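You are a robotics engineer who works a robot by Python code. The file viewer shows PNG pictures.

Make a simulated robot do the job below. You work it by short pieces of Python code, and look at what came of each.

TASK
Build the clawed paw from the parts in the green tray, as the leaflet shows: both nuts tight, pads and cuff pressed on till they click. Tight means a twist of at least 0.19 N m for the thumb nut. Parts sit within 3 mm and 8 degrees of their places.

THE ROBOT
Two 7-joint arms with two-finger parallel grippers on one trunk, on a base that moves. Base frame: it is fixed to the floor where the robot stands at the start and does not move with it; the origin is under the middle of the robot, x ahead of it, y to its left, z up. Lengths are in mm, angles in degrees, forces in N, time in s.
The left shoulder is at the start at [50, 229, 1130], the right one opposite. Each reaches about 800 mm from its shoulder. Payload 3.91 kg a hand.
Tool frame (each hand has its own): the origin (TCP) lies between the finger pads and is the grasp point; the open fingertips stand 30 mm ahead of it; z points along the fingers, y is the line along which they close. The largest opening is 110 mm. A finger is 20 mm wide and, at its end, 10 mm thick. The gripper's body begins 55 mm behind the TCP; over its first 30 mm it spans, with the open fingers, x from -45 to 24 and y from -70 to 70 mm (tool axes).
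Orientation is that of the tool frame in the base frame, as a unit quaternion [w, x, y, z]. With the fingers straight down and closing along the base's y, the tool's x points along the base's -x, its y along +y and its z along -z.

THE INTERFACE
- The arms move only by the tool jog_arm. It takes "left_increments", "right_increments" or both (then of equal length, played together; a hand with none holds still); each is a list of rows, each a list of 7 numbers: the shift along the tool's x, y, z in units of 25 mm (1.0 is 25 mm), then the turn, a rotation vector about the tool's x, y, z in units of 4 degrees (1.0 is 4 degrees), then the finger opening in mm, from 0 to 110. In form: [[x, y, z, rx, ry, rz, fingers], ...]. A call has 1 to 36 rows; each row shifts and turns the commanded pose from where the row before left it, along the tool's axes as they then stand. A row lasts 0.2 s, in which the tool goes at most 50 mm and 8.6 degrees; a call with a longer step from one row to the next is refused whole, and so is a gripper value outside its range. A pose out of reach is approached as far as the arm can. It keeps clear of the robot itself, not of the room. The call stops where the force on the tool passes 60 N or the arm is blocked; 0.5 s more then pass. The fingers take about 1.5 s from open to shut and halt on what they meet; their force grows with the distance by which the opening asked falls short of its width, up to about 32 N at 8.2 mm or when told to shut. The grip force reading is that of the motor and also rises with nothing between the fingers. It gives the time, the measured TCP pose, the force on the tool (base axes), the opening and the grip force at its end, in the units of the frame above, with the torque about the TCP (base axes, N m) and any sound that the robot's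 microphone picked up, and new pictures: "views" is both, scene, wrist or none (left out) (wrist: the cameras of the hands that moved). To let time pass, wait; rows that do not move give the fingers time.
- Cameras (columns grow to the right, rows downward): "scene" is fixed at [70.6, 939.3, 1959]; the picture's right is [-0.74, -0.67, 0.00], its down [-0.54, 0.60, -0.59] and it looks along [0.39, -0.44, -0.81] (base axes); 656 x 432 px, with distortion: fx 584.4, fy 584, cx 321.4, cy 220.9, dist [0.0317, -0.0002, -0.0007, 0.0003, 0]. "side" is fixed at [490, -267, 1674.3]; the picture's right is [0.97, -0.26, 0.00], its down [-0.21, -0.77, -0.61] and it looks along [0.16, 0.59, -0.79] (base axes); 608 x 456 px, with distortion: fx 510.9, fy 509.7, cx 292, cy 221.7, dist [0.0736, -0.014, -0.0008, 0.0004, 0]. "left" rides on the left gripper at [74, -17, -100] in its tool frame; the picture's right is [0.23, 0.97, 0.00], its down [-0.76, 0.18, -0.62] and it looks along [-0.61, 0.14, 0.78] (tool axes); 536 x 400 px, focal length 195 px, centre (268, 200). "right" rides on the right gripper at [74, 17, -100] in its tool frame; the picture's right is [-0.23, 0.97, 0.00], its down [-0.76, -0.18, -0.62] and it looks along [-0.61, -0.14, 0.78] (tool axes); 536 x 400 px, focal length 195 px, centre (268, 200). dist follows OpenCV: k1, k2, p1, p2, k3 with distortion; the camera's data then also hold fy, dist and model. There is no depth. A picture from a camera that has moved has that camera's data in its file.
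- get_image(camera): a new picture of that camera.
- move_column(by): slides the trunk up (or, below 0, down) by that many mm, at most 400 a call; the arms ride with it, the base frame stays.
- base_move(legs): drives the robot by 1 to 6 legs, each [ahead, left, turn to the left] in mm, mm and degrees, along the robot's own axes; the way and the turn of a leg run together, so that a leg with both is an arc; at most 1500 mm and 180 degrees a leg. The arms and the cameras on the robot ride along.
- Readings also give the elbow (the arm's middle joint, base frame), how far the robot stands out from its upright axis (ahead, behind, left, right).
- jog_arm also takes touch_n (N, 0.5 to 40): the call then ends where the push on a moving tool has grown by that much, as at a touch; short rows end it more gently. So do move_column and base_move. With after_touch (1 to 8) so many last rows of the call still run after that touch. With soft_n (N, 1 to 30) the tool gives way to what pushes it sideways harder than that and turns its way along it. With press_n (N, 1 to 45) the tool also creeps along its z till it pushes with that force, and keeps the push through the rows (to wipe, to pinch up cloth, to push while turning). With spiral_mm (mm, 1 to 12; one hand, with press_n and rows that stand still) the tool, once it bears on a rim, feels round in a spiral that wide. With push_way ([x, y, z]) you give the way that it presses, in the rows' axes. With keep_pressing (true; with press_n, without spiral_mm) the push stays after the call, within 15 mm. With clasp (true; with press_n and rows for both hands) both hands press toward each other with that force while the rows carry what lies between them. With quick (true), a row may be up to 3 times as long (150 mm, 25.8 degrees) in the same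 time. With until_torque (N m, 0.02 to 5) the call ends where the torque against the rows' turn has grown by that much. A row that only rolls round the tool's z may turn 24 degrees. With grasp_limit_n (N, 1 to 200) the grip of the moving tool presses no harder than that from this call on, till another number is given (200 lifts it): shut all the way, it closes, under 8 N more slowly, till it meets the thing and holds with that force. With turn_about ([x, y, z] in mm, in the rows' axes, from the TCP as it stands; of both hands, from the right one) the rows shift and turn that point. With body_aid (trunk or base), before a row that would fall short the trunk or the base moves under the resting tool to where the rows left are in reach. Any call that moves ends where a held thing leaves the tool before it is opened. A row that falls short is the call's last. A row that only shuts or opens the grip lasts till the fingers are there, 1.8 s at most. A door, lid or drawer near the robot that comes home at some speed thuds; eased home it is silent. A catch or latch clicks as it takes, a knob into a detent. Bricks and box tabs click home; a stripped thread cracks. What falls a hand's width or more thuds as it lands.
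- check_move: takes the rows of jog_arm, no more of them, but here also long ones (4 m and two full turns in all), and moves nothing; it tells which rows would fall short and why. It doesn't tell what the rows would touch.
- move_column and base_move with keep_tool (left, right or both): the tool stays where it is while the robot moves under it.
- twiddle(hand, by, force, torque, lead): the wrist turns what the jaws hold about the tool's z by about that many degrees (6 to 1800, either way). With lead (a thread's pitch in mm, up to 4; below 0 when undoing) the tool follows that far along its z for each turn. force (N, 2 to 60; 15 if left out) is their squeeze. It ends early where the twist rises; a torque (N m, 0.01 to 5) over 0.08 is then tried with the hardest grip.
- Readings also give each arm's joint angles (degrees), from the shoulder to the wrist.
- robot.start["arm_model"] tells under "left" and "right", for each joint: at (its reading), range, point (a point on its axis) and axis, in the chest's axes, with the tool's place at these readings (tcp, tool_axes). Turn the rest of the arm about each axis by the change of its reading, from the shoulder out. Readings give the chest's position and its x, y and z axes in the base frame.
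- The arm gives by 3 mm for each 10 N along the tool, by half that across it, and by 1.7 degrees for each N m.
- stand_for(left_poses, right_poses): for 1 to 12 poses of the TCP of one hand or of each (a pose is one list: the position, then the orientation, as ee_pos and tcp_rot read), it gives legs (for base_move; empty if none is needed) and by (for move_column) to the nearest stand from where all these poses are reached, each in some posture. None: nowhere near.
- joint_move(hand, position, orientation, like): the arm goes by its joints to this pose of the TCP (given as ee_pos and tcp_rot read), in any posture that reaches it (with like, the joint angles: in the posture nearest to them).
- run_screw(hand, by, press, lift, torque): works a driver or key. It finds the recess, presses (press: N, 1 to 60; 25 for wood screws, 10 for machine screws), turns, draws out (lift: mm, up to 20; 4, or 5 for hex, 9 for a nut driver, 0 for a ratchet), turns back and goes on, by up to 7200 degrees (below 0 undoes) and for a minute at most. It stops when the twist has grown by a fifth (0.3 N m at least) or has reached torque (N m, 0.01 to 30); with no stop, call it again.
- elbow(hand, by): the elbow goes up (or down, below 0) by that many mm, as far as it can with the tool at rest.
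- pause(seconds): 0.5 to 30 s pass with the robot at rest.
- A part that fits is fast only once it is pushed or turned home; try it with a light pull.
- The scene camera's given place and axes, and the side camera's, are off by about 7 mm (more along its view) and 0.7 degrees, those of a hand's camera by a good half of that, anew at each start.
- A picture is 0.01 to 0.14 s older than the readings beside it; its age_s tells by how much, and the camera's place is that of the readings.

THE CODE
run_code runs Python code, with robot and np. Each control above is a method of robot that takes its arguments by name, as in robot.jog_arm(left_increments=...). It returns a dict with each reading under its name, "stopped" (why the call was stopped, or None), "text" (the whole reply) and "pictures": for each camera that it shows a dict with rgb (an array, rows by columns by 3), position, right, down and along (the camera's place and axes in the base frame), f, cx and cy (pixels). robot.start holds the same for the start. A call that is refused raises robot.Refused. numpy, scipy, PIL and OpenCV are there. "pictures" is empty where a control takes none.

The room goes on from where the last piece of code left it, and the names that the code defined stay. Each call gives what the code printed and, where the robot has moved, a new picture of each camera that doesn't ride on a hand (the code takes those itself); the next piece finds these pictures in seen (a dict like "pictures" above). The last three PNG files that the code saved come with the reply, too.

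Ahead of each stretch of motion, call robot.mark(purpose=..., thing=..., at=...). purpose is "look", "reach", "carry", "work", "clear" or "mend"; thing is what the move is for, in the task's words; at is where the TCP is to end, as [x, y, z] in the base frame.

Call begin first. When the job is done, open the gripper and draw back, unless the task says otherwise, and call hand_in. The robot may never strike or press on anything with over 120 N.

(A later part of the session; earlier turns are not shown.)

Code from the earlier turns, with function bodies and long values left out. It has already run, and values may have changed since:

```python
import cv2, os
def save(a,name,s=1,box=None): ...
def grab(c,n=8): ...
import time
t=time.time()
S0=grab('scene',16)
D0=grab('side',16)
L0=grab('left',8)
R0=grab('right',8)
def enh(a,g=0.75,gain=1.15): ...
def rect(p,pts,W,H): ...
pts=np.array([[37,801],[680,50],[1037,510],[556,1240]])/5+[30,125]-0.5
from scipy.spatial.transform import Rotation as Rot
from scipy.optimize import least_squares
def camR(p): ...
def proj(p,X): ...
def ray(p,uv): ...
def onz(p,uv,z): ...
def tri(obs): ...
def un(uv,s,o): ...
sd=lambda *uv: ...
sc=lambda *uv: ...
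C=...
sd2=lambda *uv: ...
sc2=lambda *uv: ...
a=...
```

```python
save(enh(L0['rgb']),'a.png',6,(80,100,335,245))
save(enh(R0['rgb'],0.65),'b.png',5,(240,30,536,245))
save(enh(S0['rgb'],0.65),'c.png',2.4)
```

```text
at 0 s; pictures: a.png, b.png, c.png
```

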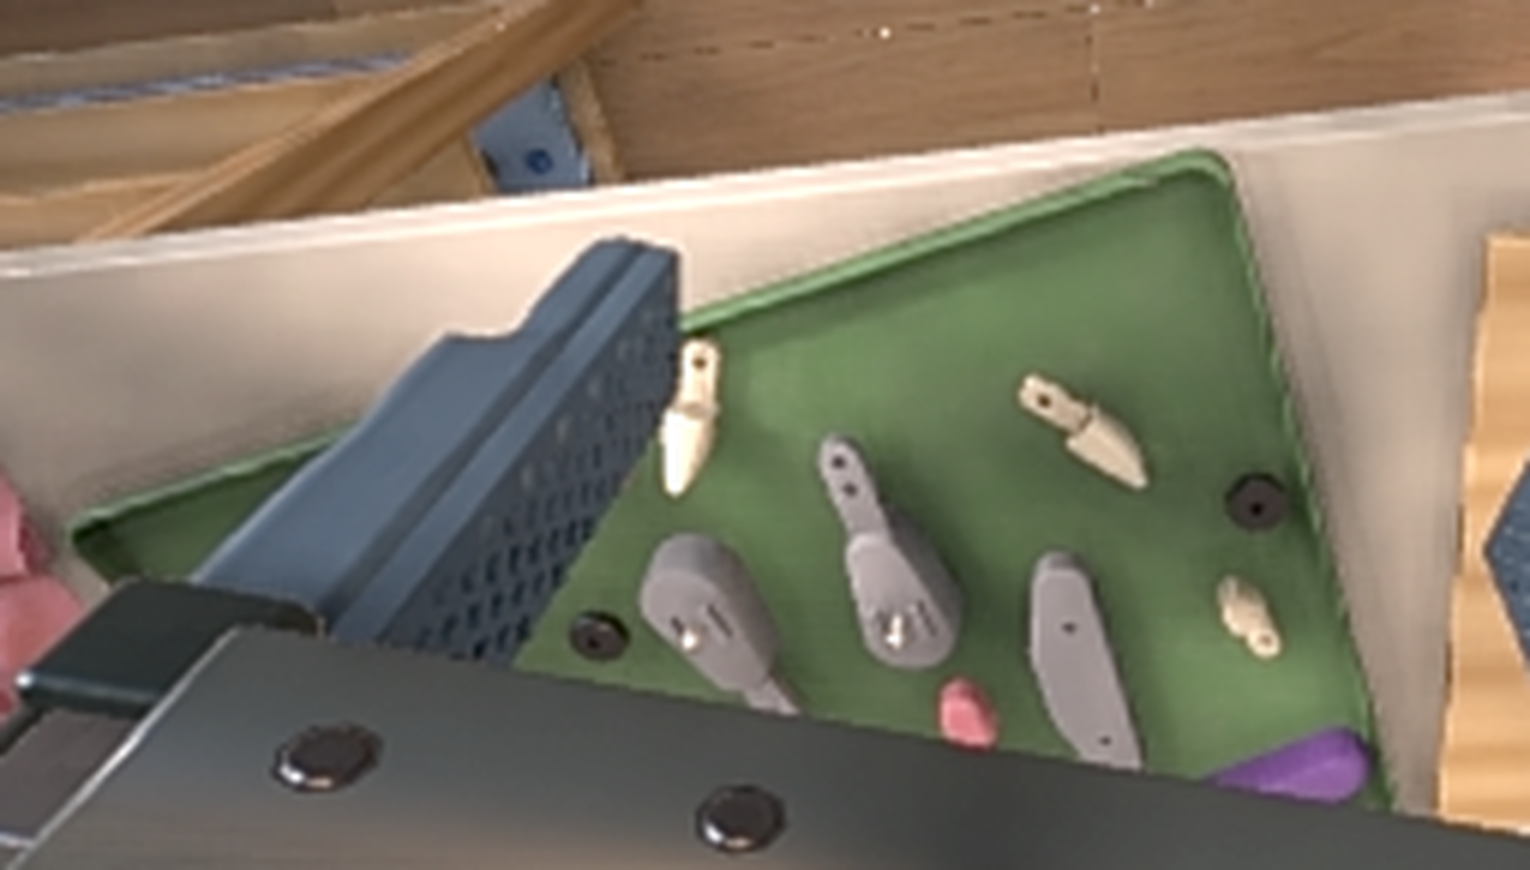

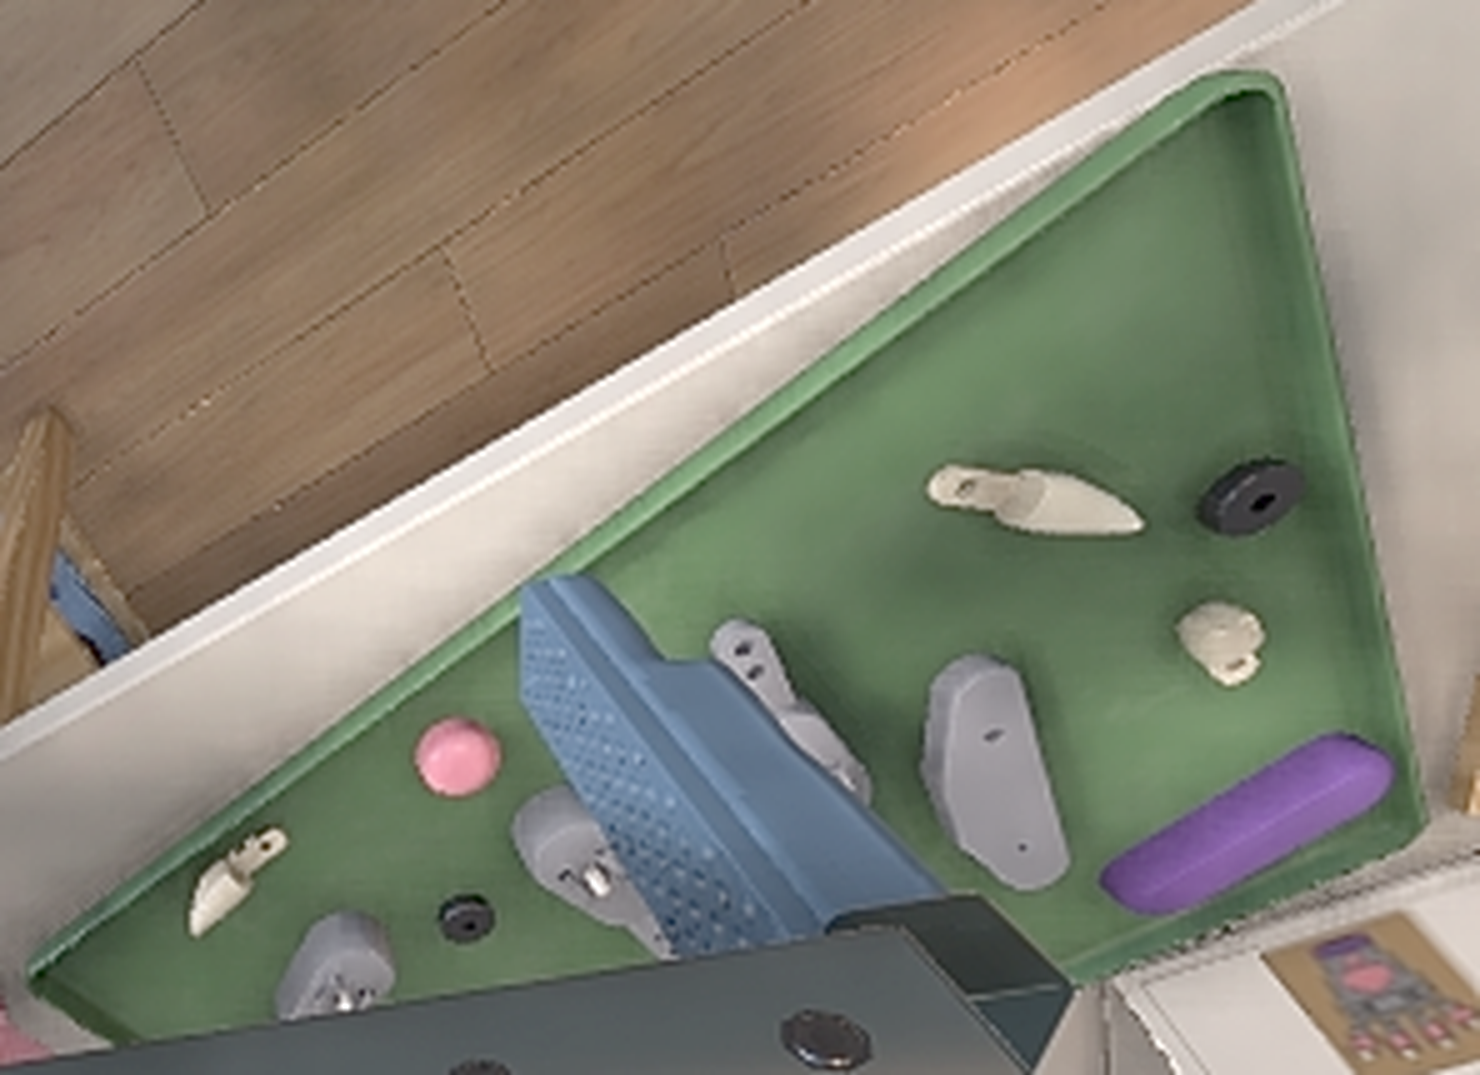

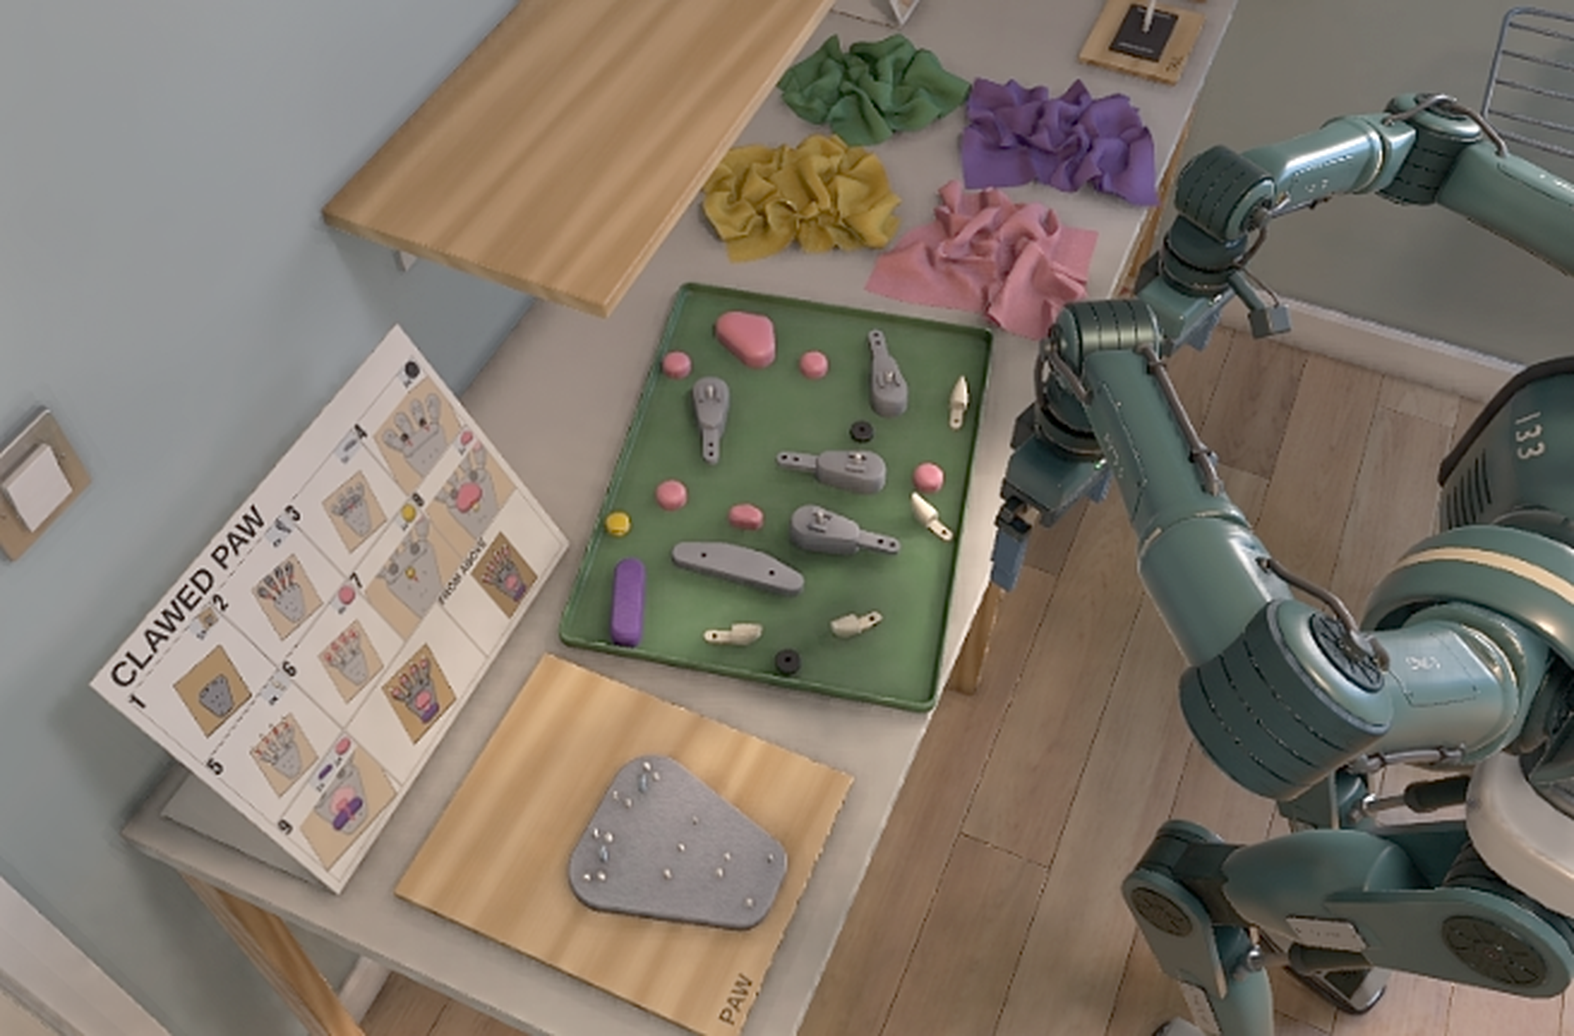

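```python
lf=lambda *uv: un(uv,6,(80,100)); rf=lambda *uv: un(uv,5,(240,30)); lf2=lambda *uv: un(uv,12,(335,125))
OB={k:{'D':v[0],'S':v[1]} for k,v in C.items()}
for k,v in {'nutA':lf(1256,508),'nutB':lf(596,642),'barh1':lf(1069,627),'barh2':lf(1105,741),'t1h1':lf(838,462),'t1h2':lf(850,489),'c1h':lf(1264,640),'c2h':lf(1043,401),'c3h':lf(700,361),'c3tip':lf(676,495),
 'cuffL':lf2(808,333),'cuffR':lf2(548,347),'smL':lf2(670,501),'smR':lf2(583,510),'pL':lf2(715,677),'pM':lf2(567,684),'pR':lf2(423,692),'1a':lf2(763,866),'1b':lf2(770,910),'2a':lf2(578,917),'2b':lf2(574,964)}.items(): OB[k]['L']=v
for k,v in {'nutA':rf(1263,501),'nutB':rf(466,923),'barh1':rf(992,735),'barh2':rf(1022,847),'t1h1':rf(743,649),'t1h2':rf(755,671),'c1h':rf(1238,665),'c2h':rf(965,487),'c4h':rf(267,846)}.items(): OB[k]['R']=v
for k in ['yel','p1','p2','p3','p4','small','cuff','palm']: pass
def adj(p,x):
    q=dict(p); R=Rot.from_rotvec(x[3:6]).as_matrix()
    M=camR(p)@R.T
    q['position']=p['position']+x[:3]; q['right'],q['down'],q['along']=M
    return q
cams={'D':D0,'S':S0,'L':L0,'R':R0}; names=list(OB)
X0=np.array([tri([(cams[c],uv) for c,uv in OB[k].items()])[0] for k in names])
def res(x):
    cs={c:adj(cams[c],x[6*i:6*i+6]) for i,c in enumerate('DSLR')}
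    X=x[24:].reshape(-1,3); r=[]
    for j,k in enumerate(names):
        w=0.25 if k in ['yel','p1','p2','p3','p4','small','cuff','palm'] else 1
        for c,uv in OB[k].items(): r+=list(w*(proj(cs[c],X[j])[0]-uv)/0.3)
    for i,c in enumerate('DSLR'):
        s=1 if c in 'DS' else 0.55
        r+=list(x[6*i:6*i+3]/(5*s))+list(x[6*i+3:6*i+6]/np.radians(0.45*s))
    return np.array(r)
sol=least_squares(res,np.r_[np.zeros(24),X0.ravel()],x_scale=np.r_[np.tile([1,1,1,.002,.002,.002],4),np.ones(X0.size)])
print(sol.cost)
for i,c in enumerate('DSLR'): print(c,sol.x[6*i:6*i+3],np.degrees(sol.x[6*i+3:6*i+6]))
CA={c:adj(cams[c],sol.x[6*i:6*i+6]) for i,c in enumerate('DSLR')}
XP=dict(zip(names,sol.x[24:].reshape(-1,3)))
for k in names: print(k,XP[k],[round(float(np.linalg.norm(proj(CA[c],XP[k])[0]-uv)),2) for c,uv in OB[k].items()])
sc3=lambda *uv: un(uv,2.4,(0,0))
print('shelf',tri([(CA['S'],sc3(605,303)),(CA['D'],un((597,535),6,(250,0)))]))
print('shelf back',tri([(CA['S'],sc3(323,211)),(CA['D'],np.array([471,32.]))]))
print('leaflet BL',tri([(CA['S'],sc3(342,893)),(CA['D'],un((45,607),6,(250,0)))]))
print('leaflet BR',tri([(CA['S'],sc3(570,544)),(CA['D'],un((612,1188),6,(250,0)))]))
print('board',tri([(CA['S'],sc3(550,655)),(CA['D'],un((325,1025),6,(250,0)))]))
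```

```text
31.48886200159392
D [-0.35 -6.08  0.07] [0.01 0.5  0.09]
S [ 1.95 -2.55 -1.8 ] [-0.67 -0.02  1.  ]
L [0.74 3.06 0.9 ] [-0.01 -0.13  0.02]
R [-1.23 -0.45 -0.37] [ 0.04 -0.07 -0.22]
nutA [547.38 390.15 768.07] [0.13, 0.22, 0.33, 0.24]
nutB [690.6  111.26 766.54] [0.18, 0.27, 0.03, 0.31]
barh1 [629.9  324.83 769.04] [0.15, 0.03, 0.18, 0.03]
barh2 [697.4  356.27 769.14] [0.52, 0.15, 0.15, 0.48]
t1h1 [559.6  215.43 776.03] [0.09, 0.29, 0.09, 0.27]
t1h2 [571.45 221.23 775.88] [0.16, 0.08, 0.04, 0.14]
t2h1 [721.65 206.78 776.05] [0.04, 0.05]
t2h2 [710.74 199.48 775.37] [0.0, 0.01]
t3h1 [782.77 257.7  776.26] [0.08, 0.09]
t3h2 [792.37 248.22 776.09] [0.01, 0.01]
t4h1 [770.06  -4.8  774.8 ] [0.11, 0.18]
t4h2 [759.89   3.35 774.84] [0.05, 0.08]
c1h [622.96 417.04 761.49] [0.47, 0.14, 0.13, 0.27]
c2h [520.92 291.74 760.99] [0.09, 0.1, 0.19, 0.08]
c3h [536.37 156.02 759.23] [0.13, 0.1, 0.22]
c4h [625.36  23.38 759.17] [0.37, 0.09, 0.47]
c3tip [584.4  153.22 783.63] [0.11, 0.18, 0.28]
yel [795.06 386.3  765.99] [0.07, 0.08]
p1 [781.65 320.2  767.14] [0.11, 0.13]
p2 [913.07 181.49 768.69] [0.02, 0.03]
p3 [798.92  71.08 766.77] [0.07, 0.1]
p4 [595.17 111.43 767.05] [0.05, 0.07]
small [702.68 286.41 768.42] [0.03, 0.04]
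cuff [712.97 448.52 775.04] [0.01, 0.01]
palm [882.    95.22 774.41] [0.03, 0.05]
cuffL [400.1  601.21 782.6 ] [0.39, 0.24, 0.5]
cuffR [414.47 558.44 782.26] [0.27, 0.06, 0.25]
smL [437.32 599.14 783.1 ] [0.24, 0.05, 0.25]
smR [442.76 583.7  782.74] [0.13, 0.12, 0.04]
pL [470.43 631.36 782.92] [0.24, 0.04, 0.23]
pR [488.64 577.89 781.91] [0.23, 0.23, 0.36]
pM [479.93 605.08 781.22] [0.21, 0.14, 0.08]
4a [546.58 571.3  781.62] [0.08, 0.07]
4b [559.18 570.22 781.42] [0.32, 0.3]
3a [545.1  607.65 781.07] [0.21, 0.19]
3b [559.06 610.26 782.51] [0.23, 0.21]
2a [533.99 642.61 781.16] [0.22, 0.09, 0.27]
2b [545.01 648.3  782.76] [0.2, 0.11, 0.18]
1a [511.33 672.35 782.38] [0.17, 0.08, 0.16]
1b [520.64 681.86 783.07] [0.34, 0.37, 0.35]
shelf (array([ 762.91,  394.51, 1113.9 ]), [0.3659840952349153, 0.4442320714986283])
shelf back (array([1032.7 ,  487.16, 1113.19]), [1.0015227378620613, 1.2327439872558006])
leaflet BL (array([676.92, 834.4 , 761.04]), [0.3299951695887368, 0.25636970937156023])
leaflet BR (array([814.92, 438.3 , 759.83]), [0.010151741950641837, 0.011033184984995725])
board (array([727.38, 545.79, 764.75]), [0.8942049563557922, 0.8784173850441663])
at 0 s; pictures: none, as the robot has not moved
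```

```python
def ortho(p,c,z,half=(100,100),s=5,ang=0,grid=None):
    # picture up = direction ang (deg from +x), picture left = +90deg
    a=np.radians(ang); u=np.array([np.cos(a),np.sin(a),0]); v=np.array([-np.sin(a),np.cos(a),0])
    W=int(2*half[0]*s); H=int(2*half[1]*s)
    jj,ii=np.meshgrid(np.arange(W),np.arange(H))
    X=np.array([c[0],c[1],z])+(-(ii-H/2)/s)[...,None]*u+(-(jj-W/2)/s)[...,None]*v
    uv=proj(p,X.reshape(-1,3)).reshape(H,W,2).astype(np.float32)
    src=p['rgbf'] if 'rgbf' in p else p['rgb'].astype(np.float32)
    im=cv2.remap(src,uv[...,0],uv[...,1],cv2.INTER_CUBIC)
    im=enh(np.clip(im,0,255))
    if grid:
        ov=im.copy()
        for g in np.arange(-int(half[0]/grid),int(half[0]/grid)+1)*grid:
            j=int(W/2-g*s); cv2.line(ov,(j,0),(j,H),(0,255,255),1); cv2.putText(im,str(g),(j+2,12),0,0.4,(255,255,0),1)
        for g in np.arange(-int(half[1]/grid),int(half[1]/grid)+1)*grid:
            i=int(H/2-g*s); cv2.line(ov,(0,i),(W,i),(0,255,255),1); cv2.putText(im,str(g),(2,i-2),0,0.4,(255,255,0),1)
        im=cv2.addWeighted(im,0.75,ov,0.25,0)
    return im
d=XP['pL']-XP['pR']; print(np.degrees(np.arctan2(d[1],d[0]))-90)
save(ortho(CA['S'],(600,300),760,(650,400),1.2,18.5,50),'a.png')
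save(ortho(CA['D'],(700,230),772,(290,230),2.7,0,50),'b.png')
save(ortho(CA['S'],(700,230),772,(290,230),2.7,0,50),'c.png')
```

```text
18.809998721274567
at 0 s; pictures: a.png, b.png, c.png
```

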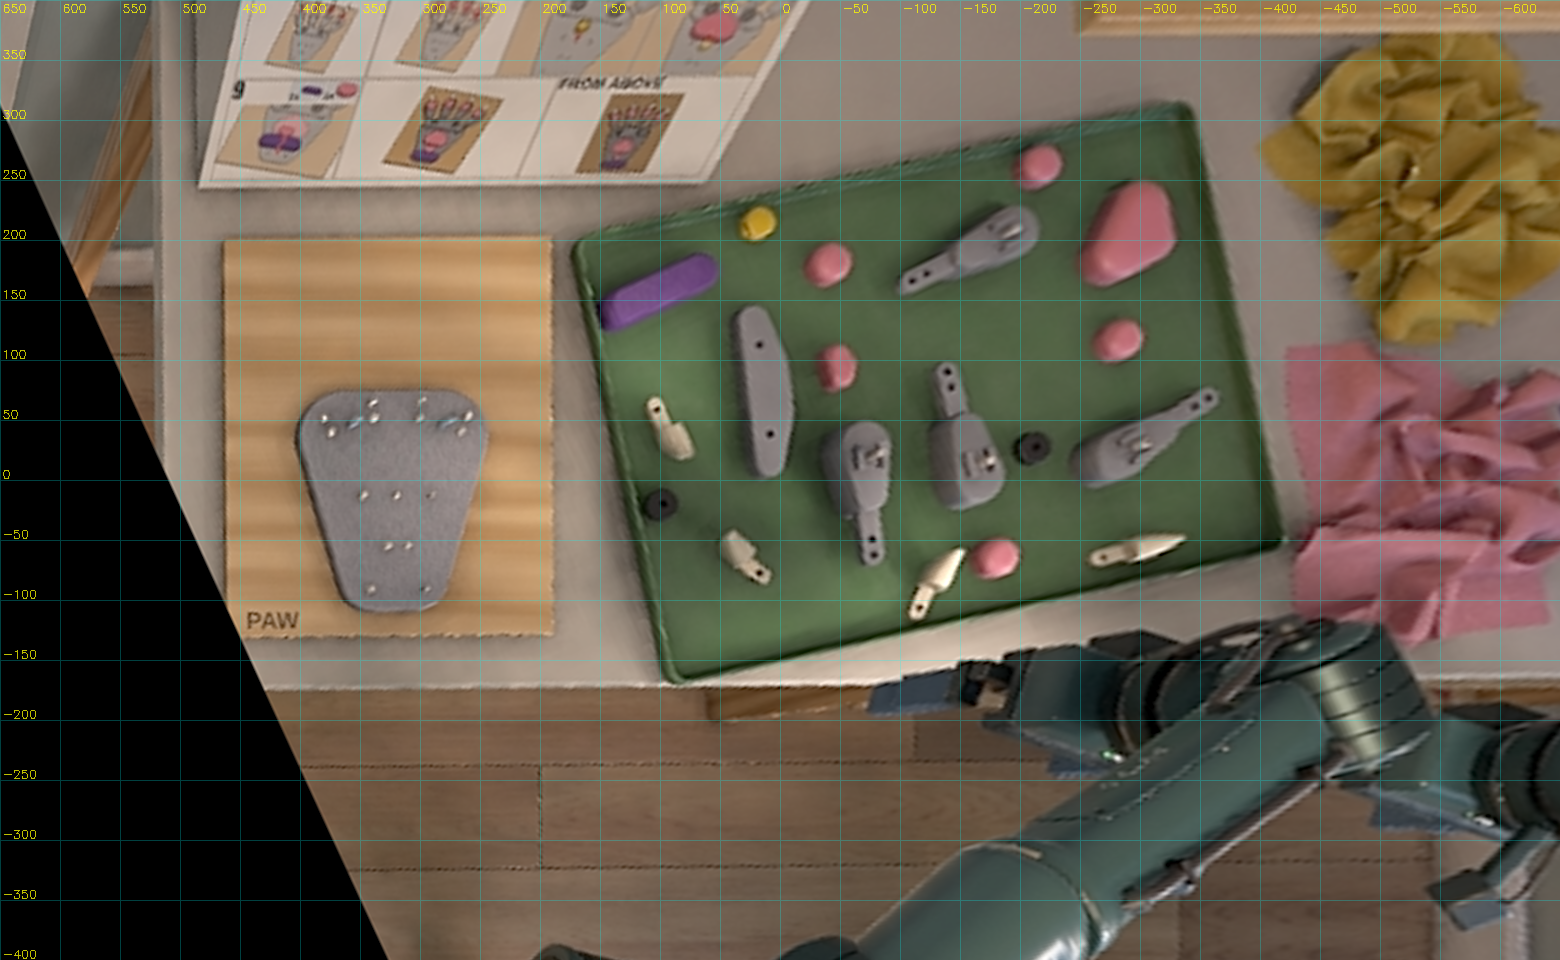

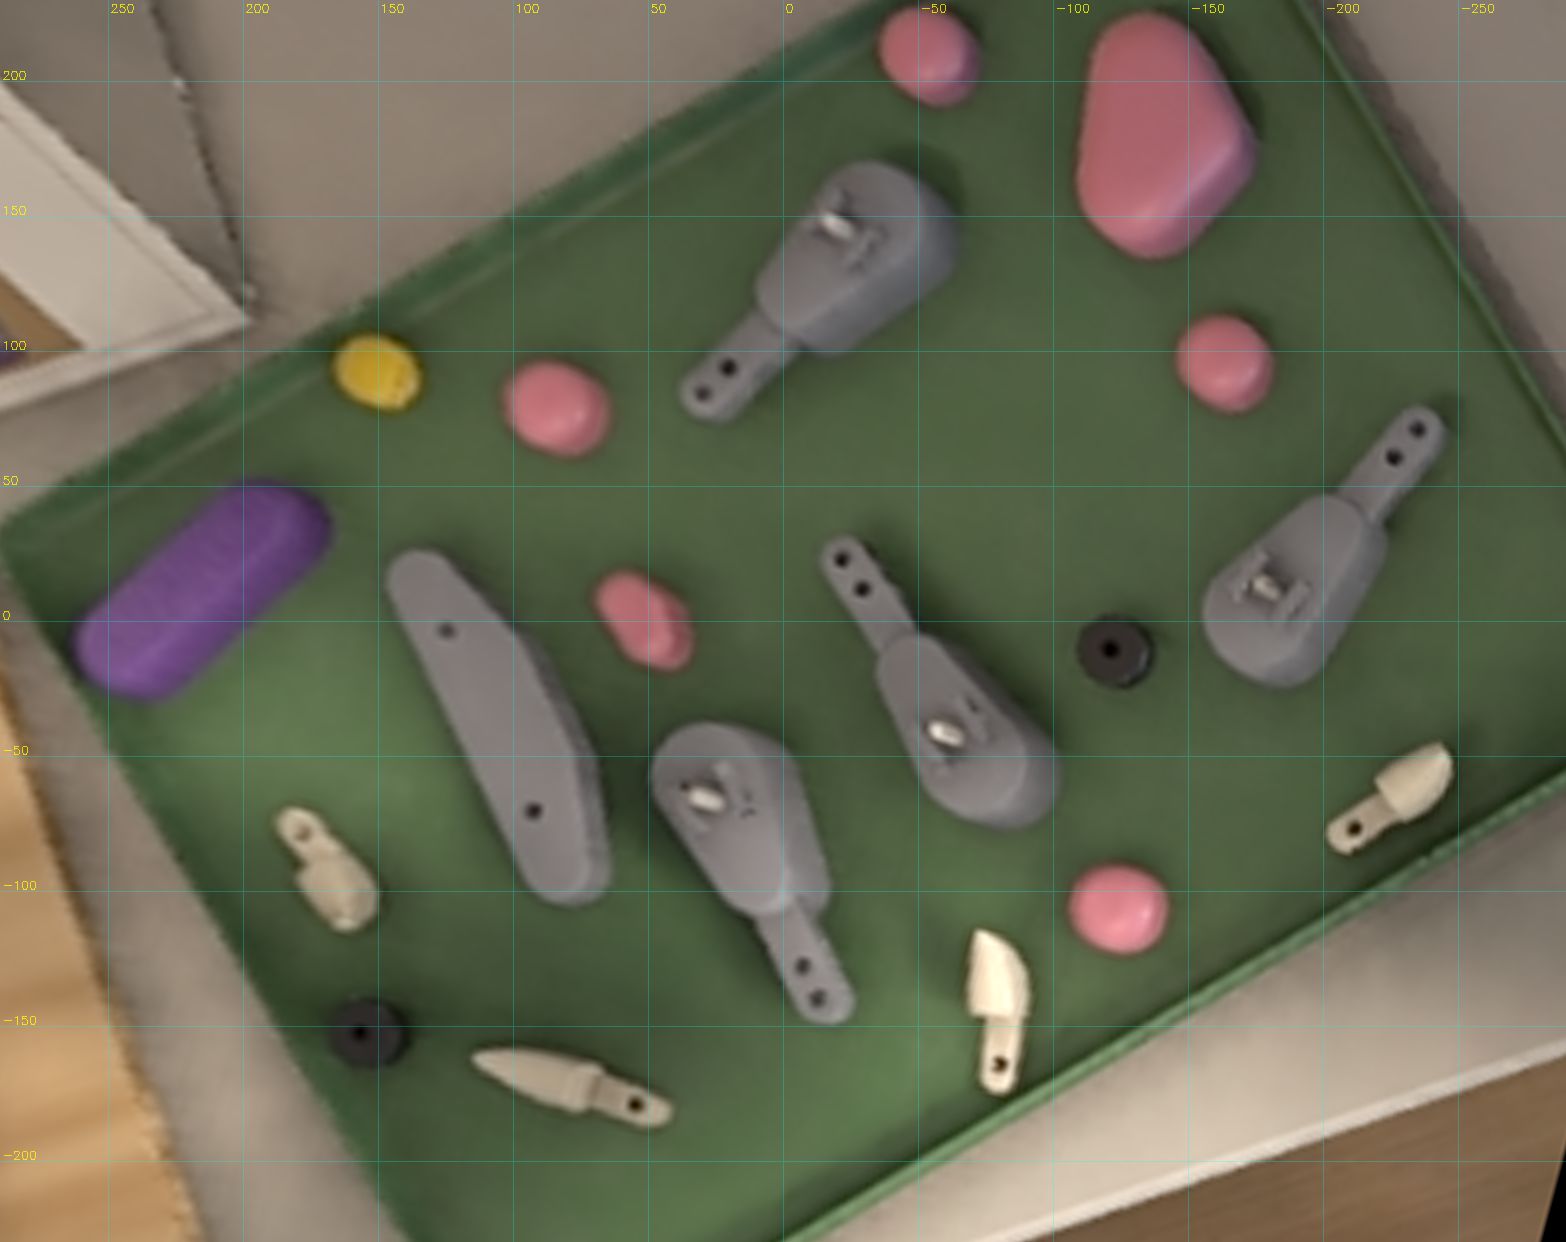

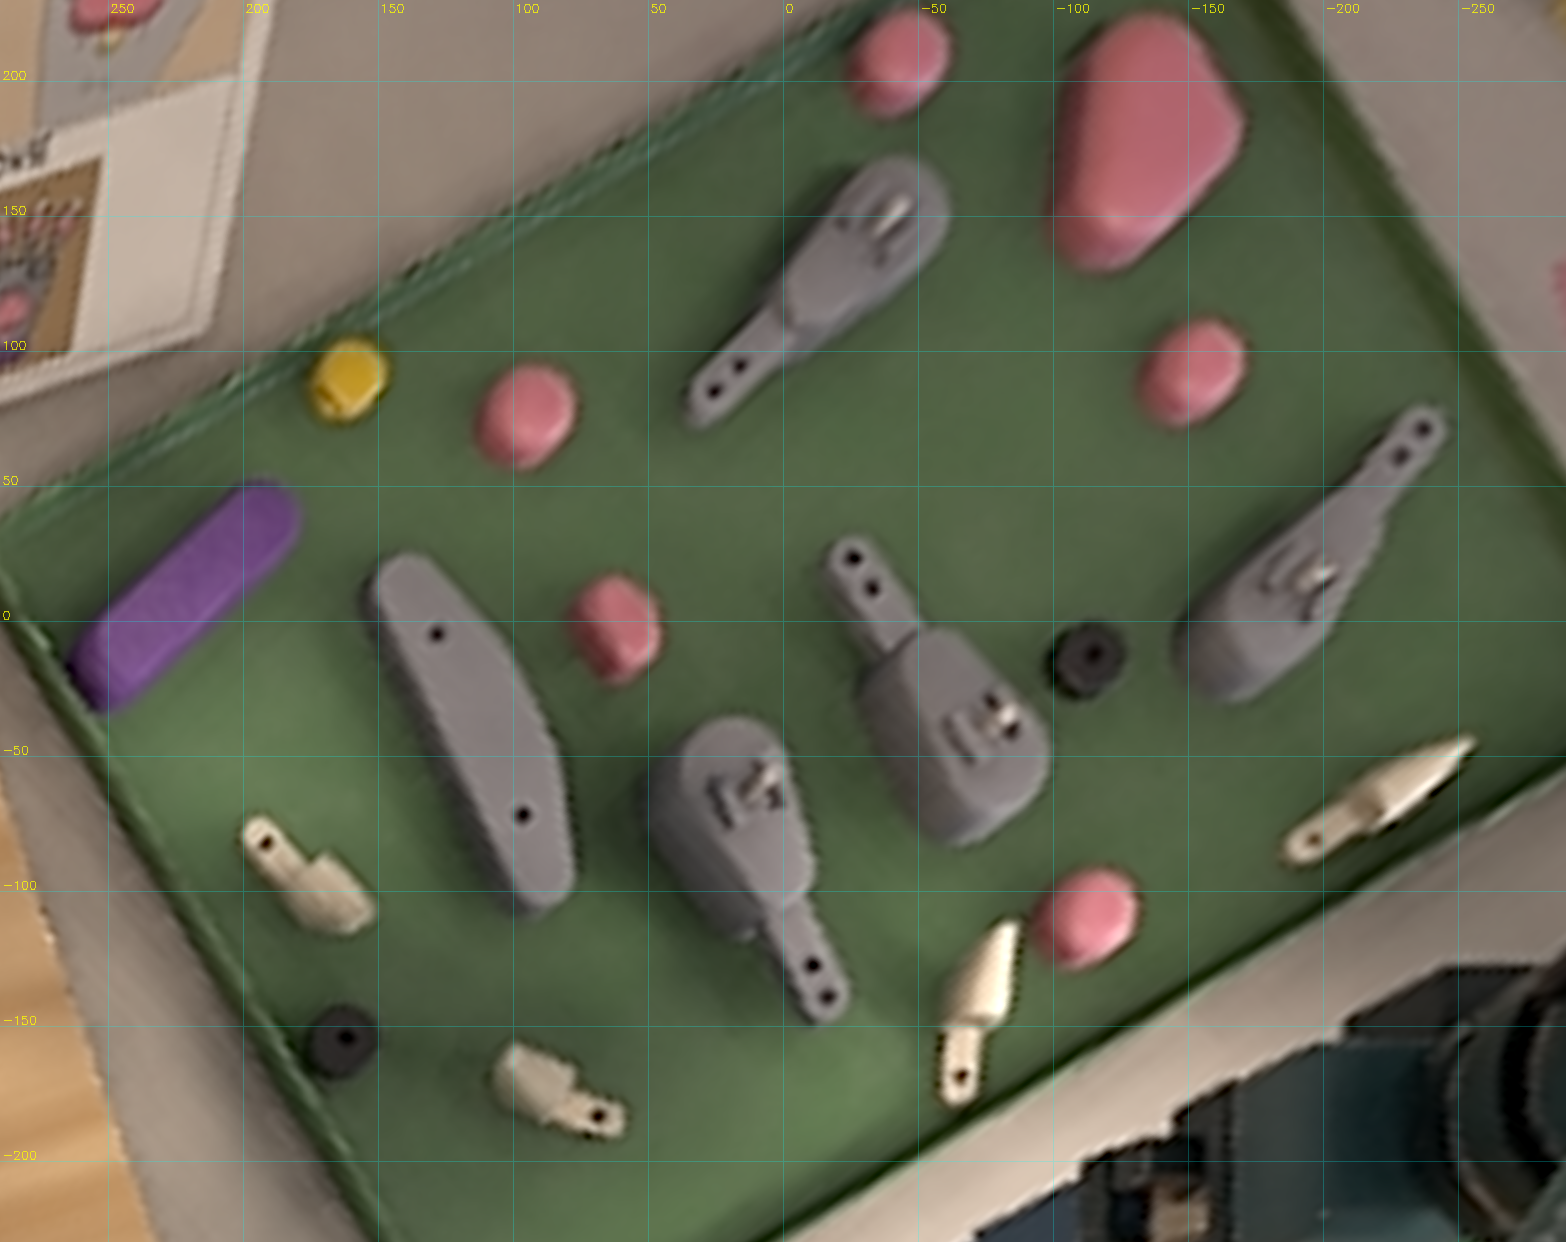

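```python
TA=np.radians(18.6); U=np.array([np.cos(TA),np.sin(TA),0]); V=np.array([-np.sin(TA),np.cos(TA),0]); O=np.array([600,300,0.])
def toT(X): X=np.array(X,float); return np.stack([(X-O)@U,(X-O)@V,X[...,2]],-1)
def frT(u,v,z): return O+u*U+v*V+[0,0,z]
for nm,uv in [('leg mid',(275/1.5,143/1.5)),('leg left',(525/1.5,118/1.5))]:
    print(nm,toT(onz(CA['L'],uv,0)))
print('leg mid R',toT(onz(CA['R'],rf(50,408),0)), 'S',toT(onz(CA['S'],sc3(968,692),0)))
for k in XP: print(k,toT(XP[k]))
def Rdown(psi):
    a=np.radians(psi); x=-np.array([np.cos(a),np.sin(a),0]); z=np.array([0,0,-1.]); return np.c_[x,np.cross(z,x),z]
def quat(R): q=Rot.from_matrix(R).as_quat(); return [float(q[3]),float(q[0]),float(q[1]),float(q[2])]
def q2R(q): return Rot.from_quat([q[1],q[2],q[3],q[0]]).as_matrix()
def pose(p,psi): return [float(v) for v in p]+quat(Rdown(psi))
ps=[pose([913,181,790],20),pose([882,95,790],0),pose([715,40,790],-40),pose([560,745,815],45),pose([407,580,810],108),pose([795,386,790],20),pose([640,20,790],-60),pose([830,210,790],-45)]
for side in ['left','right']:
    try:
        r=robot.stand_for(**{side+'_poses':ps}); print(side,r['text'])
    except Exception as e: print(e)
r=robot.stand_for(left_poses=ps[:1]); print(r['text'])
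save(enh(L0['rgb'],0.65),'a.png',3); save(enh(R0['rgb'],0.6),'b.png',3);save(enh(D0['rgb'],0.65),'c.png',2.5)
```

```text
leg mid [[-131.64 -402.54    0.  ]]
leg left [[-125.03  485.91    0.  ]]
leg mid R [[-146.58 -403.06    0.  ]] S [[-129.19 -396.      0.  ]]
nutA [-21.12 102.22 768.07]
nutB [  25.67 -207.78  766.54]
barh1 [ 36.26  13.99 769.04]
barh2 [110.26  22.27 769.14]
t1h1 [-65.27 -67.26 776.03]
t1h2 [-52.18 -65.55 775.88]
t2h1 [  85.57 -127.15  776.05]
t2h2 [  72.9  -130.6   775.37]
t3h1 [159.73 -98.39 776.26]
t3h2 [ 165.81 -110.44  776.09]
t4h1 [  63.96 -343.12  774.8 ]
t4h2 [  56.92 -332.15  774.84]
c1h [ 59.09 103.6  761.49]
c2h [-77.59  17.39 760.99]
c3h [-106.23 -116.16  759.23]
c4h [ -64.19 -270.26  759.17]
c3tip [ -61.6  -134.14  783.63]
yel [212.4   19.57 765.99]
p1 [178.61 -38.79 767.14]
p2 [ 258.92 -212.18  768.69]
p3 [ 115.51 -280.41  766.77]
p4 [ -64.73 -177.18  767.05]
small [ 92.99 -45.63 768.42]
cuff [154.44 104.73 775.04]
palm [ 201.96 -284.03  774.41]
cuffL [-93.39 349.24 782.6 ]
cuffR [-93.41 304.12 782.26]
smL [-58.77 335.41 783.1 ]
smR [-58.53 319.04 782.74]
pL [-17.11 355.38 782.92]
pR [-16.91 298.89 781.91]
pM [-16.49 327.45 781.22]
4a [ 35.91 274.17 781.62]
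4b [ 47.5  269.12 781.42]
3a [ 46.1  309.09 781.07]
3b [ 60.16 307.11 782.51]
2a [ 46.72 345.77 781.16]
2b [ 58.97 347.65 782.76]
1a [ 34.73 381.18 782.38]
1b [ 46.58 387.23 783.07]
left legs: [[225.0, 225.0, 0.0], [0.0, 0.0, -60.0]]
by: -100.0
right legs: [[225.0, 150.0, 0.0], [0.0, 0.0, 90.0]]
by: -100.0
legs: [[225.0, 75.0, 0.0], [0.0, 0.0, -60.0]]
by: 0.0
at 0 s; pictures: scene, side, a.png, b.png, c.png
```

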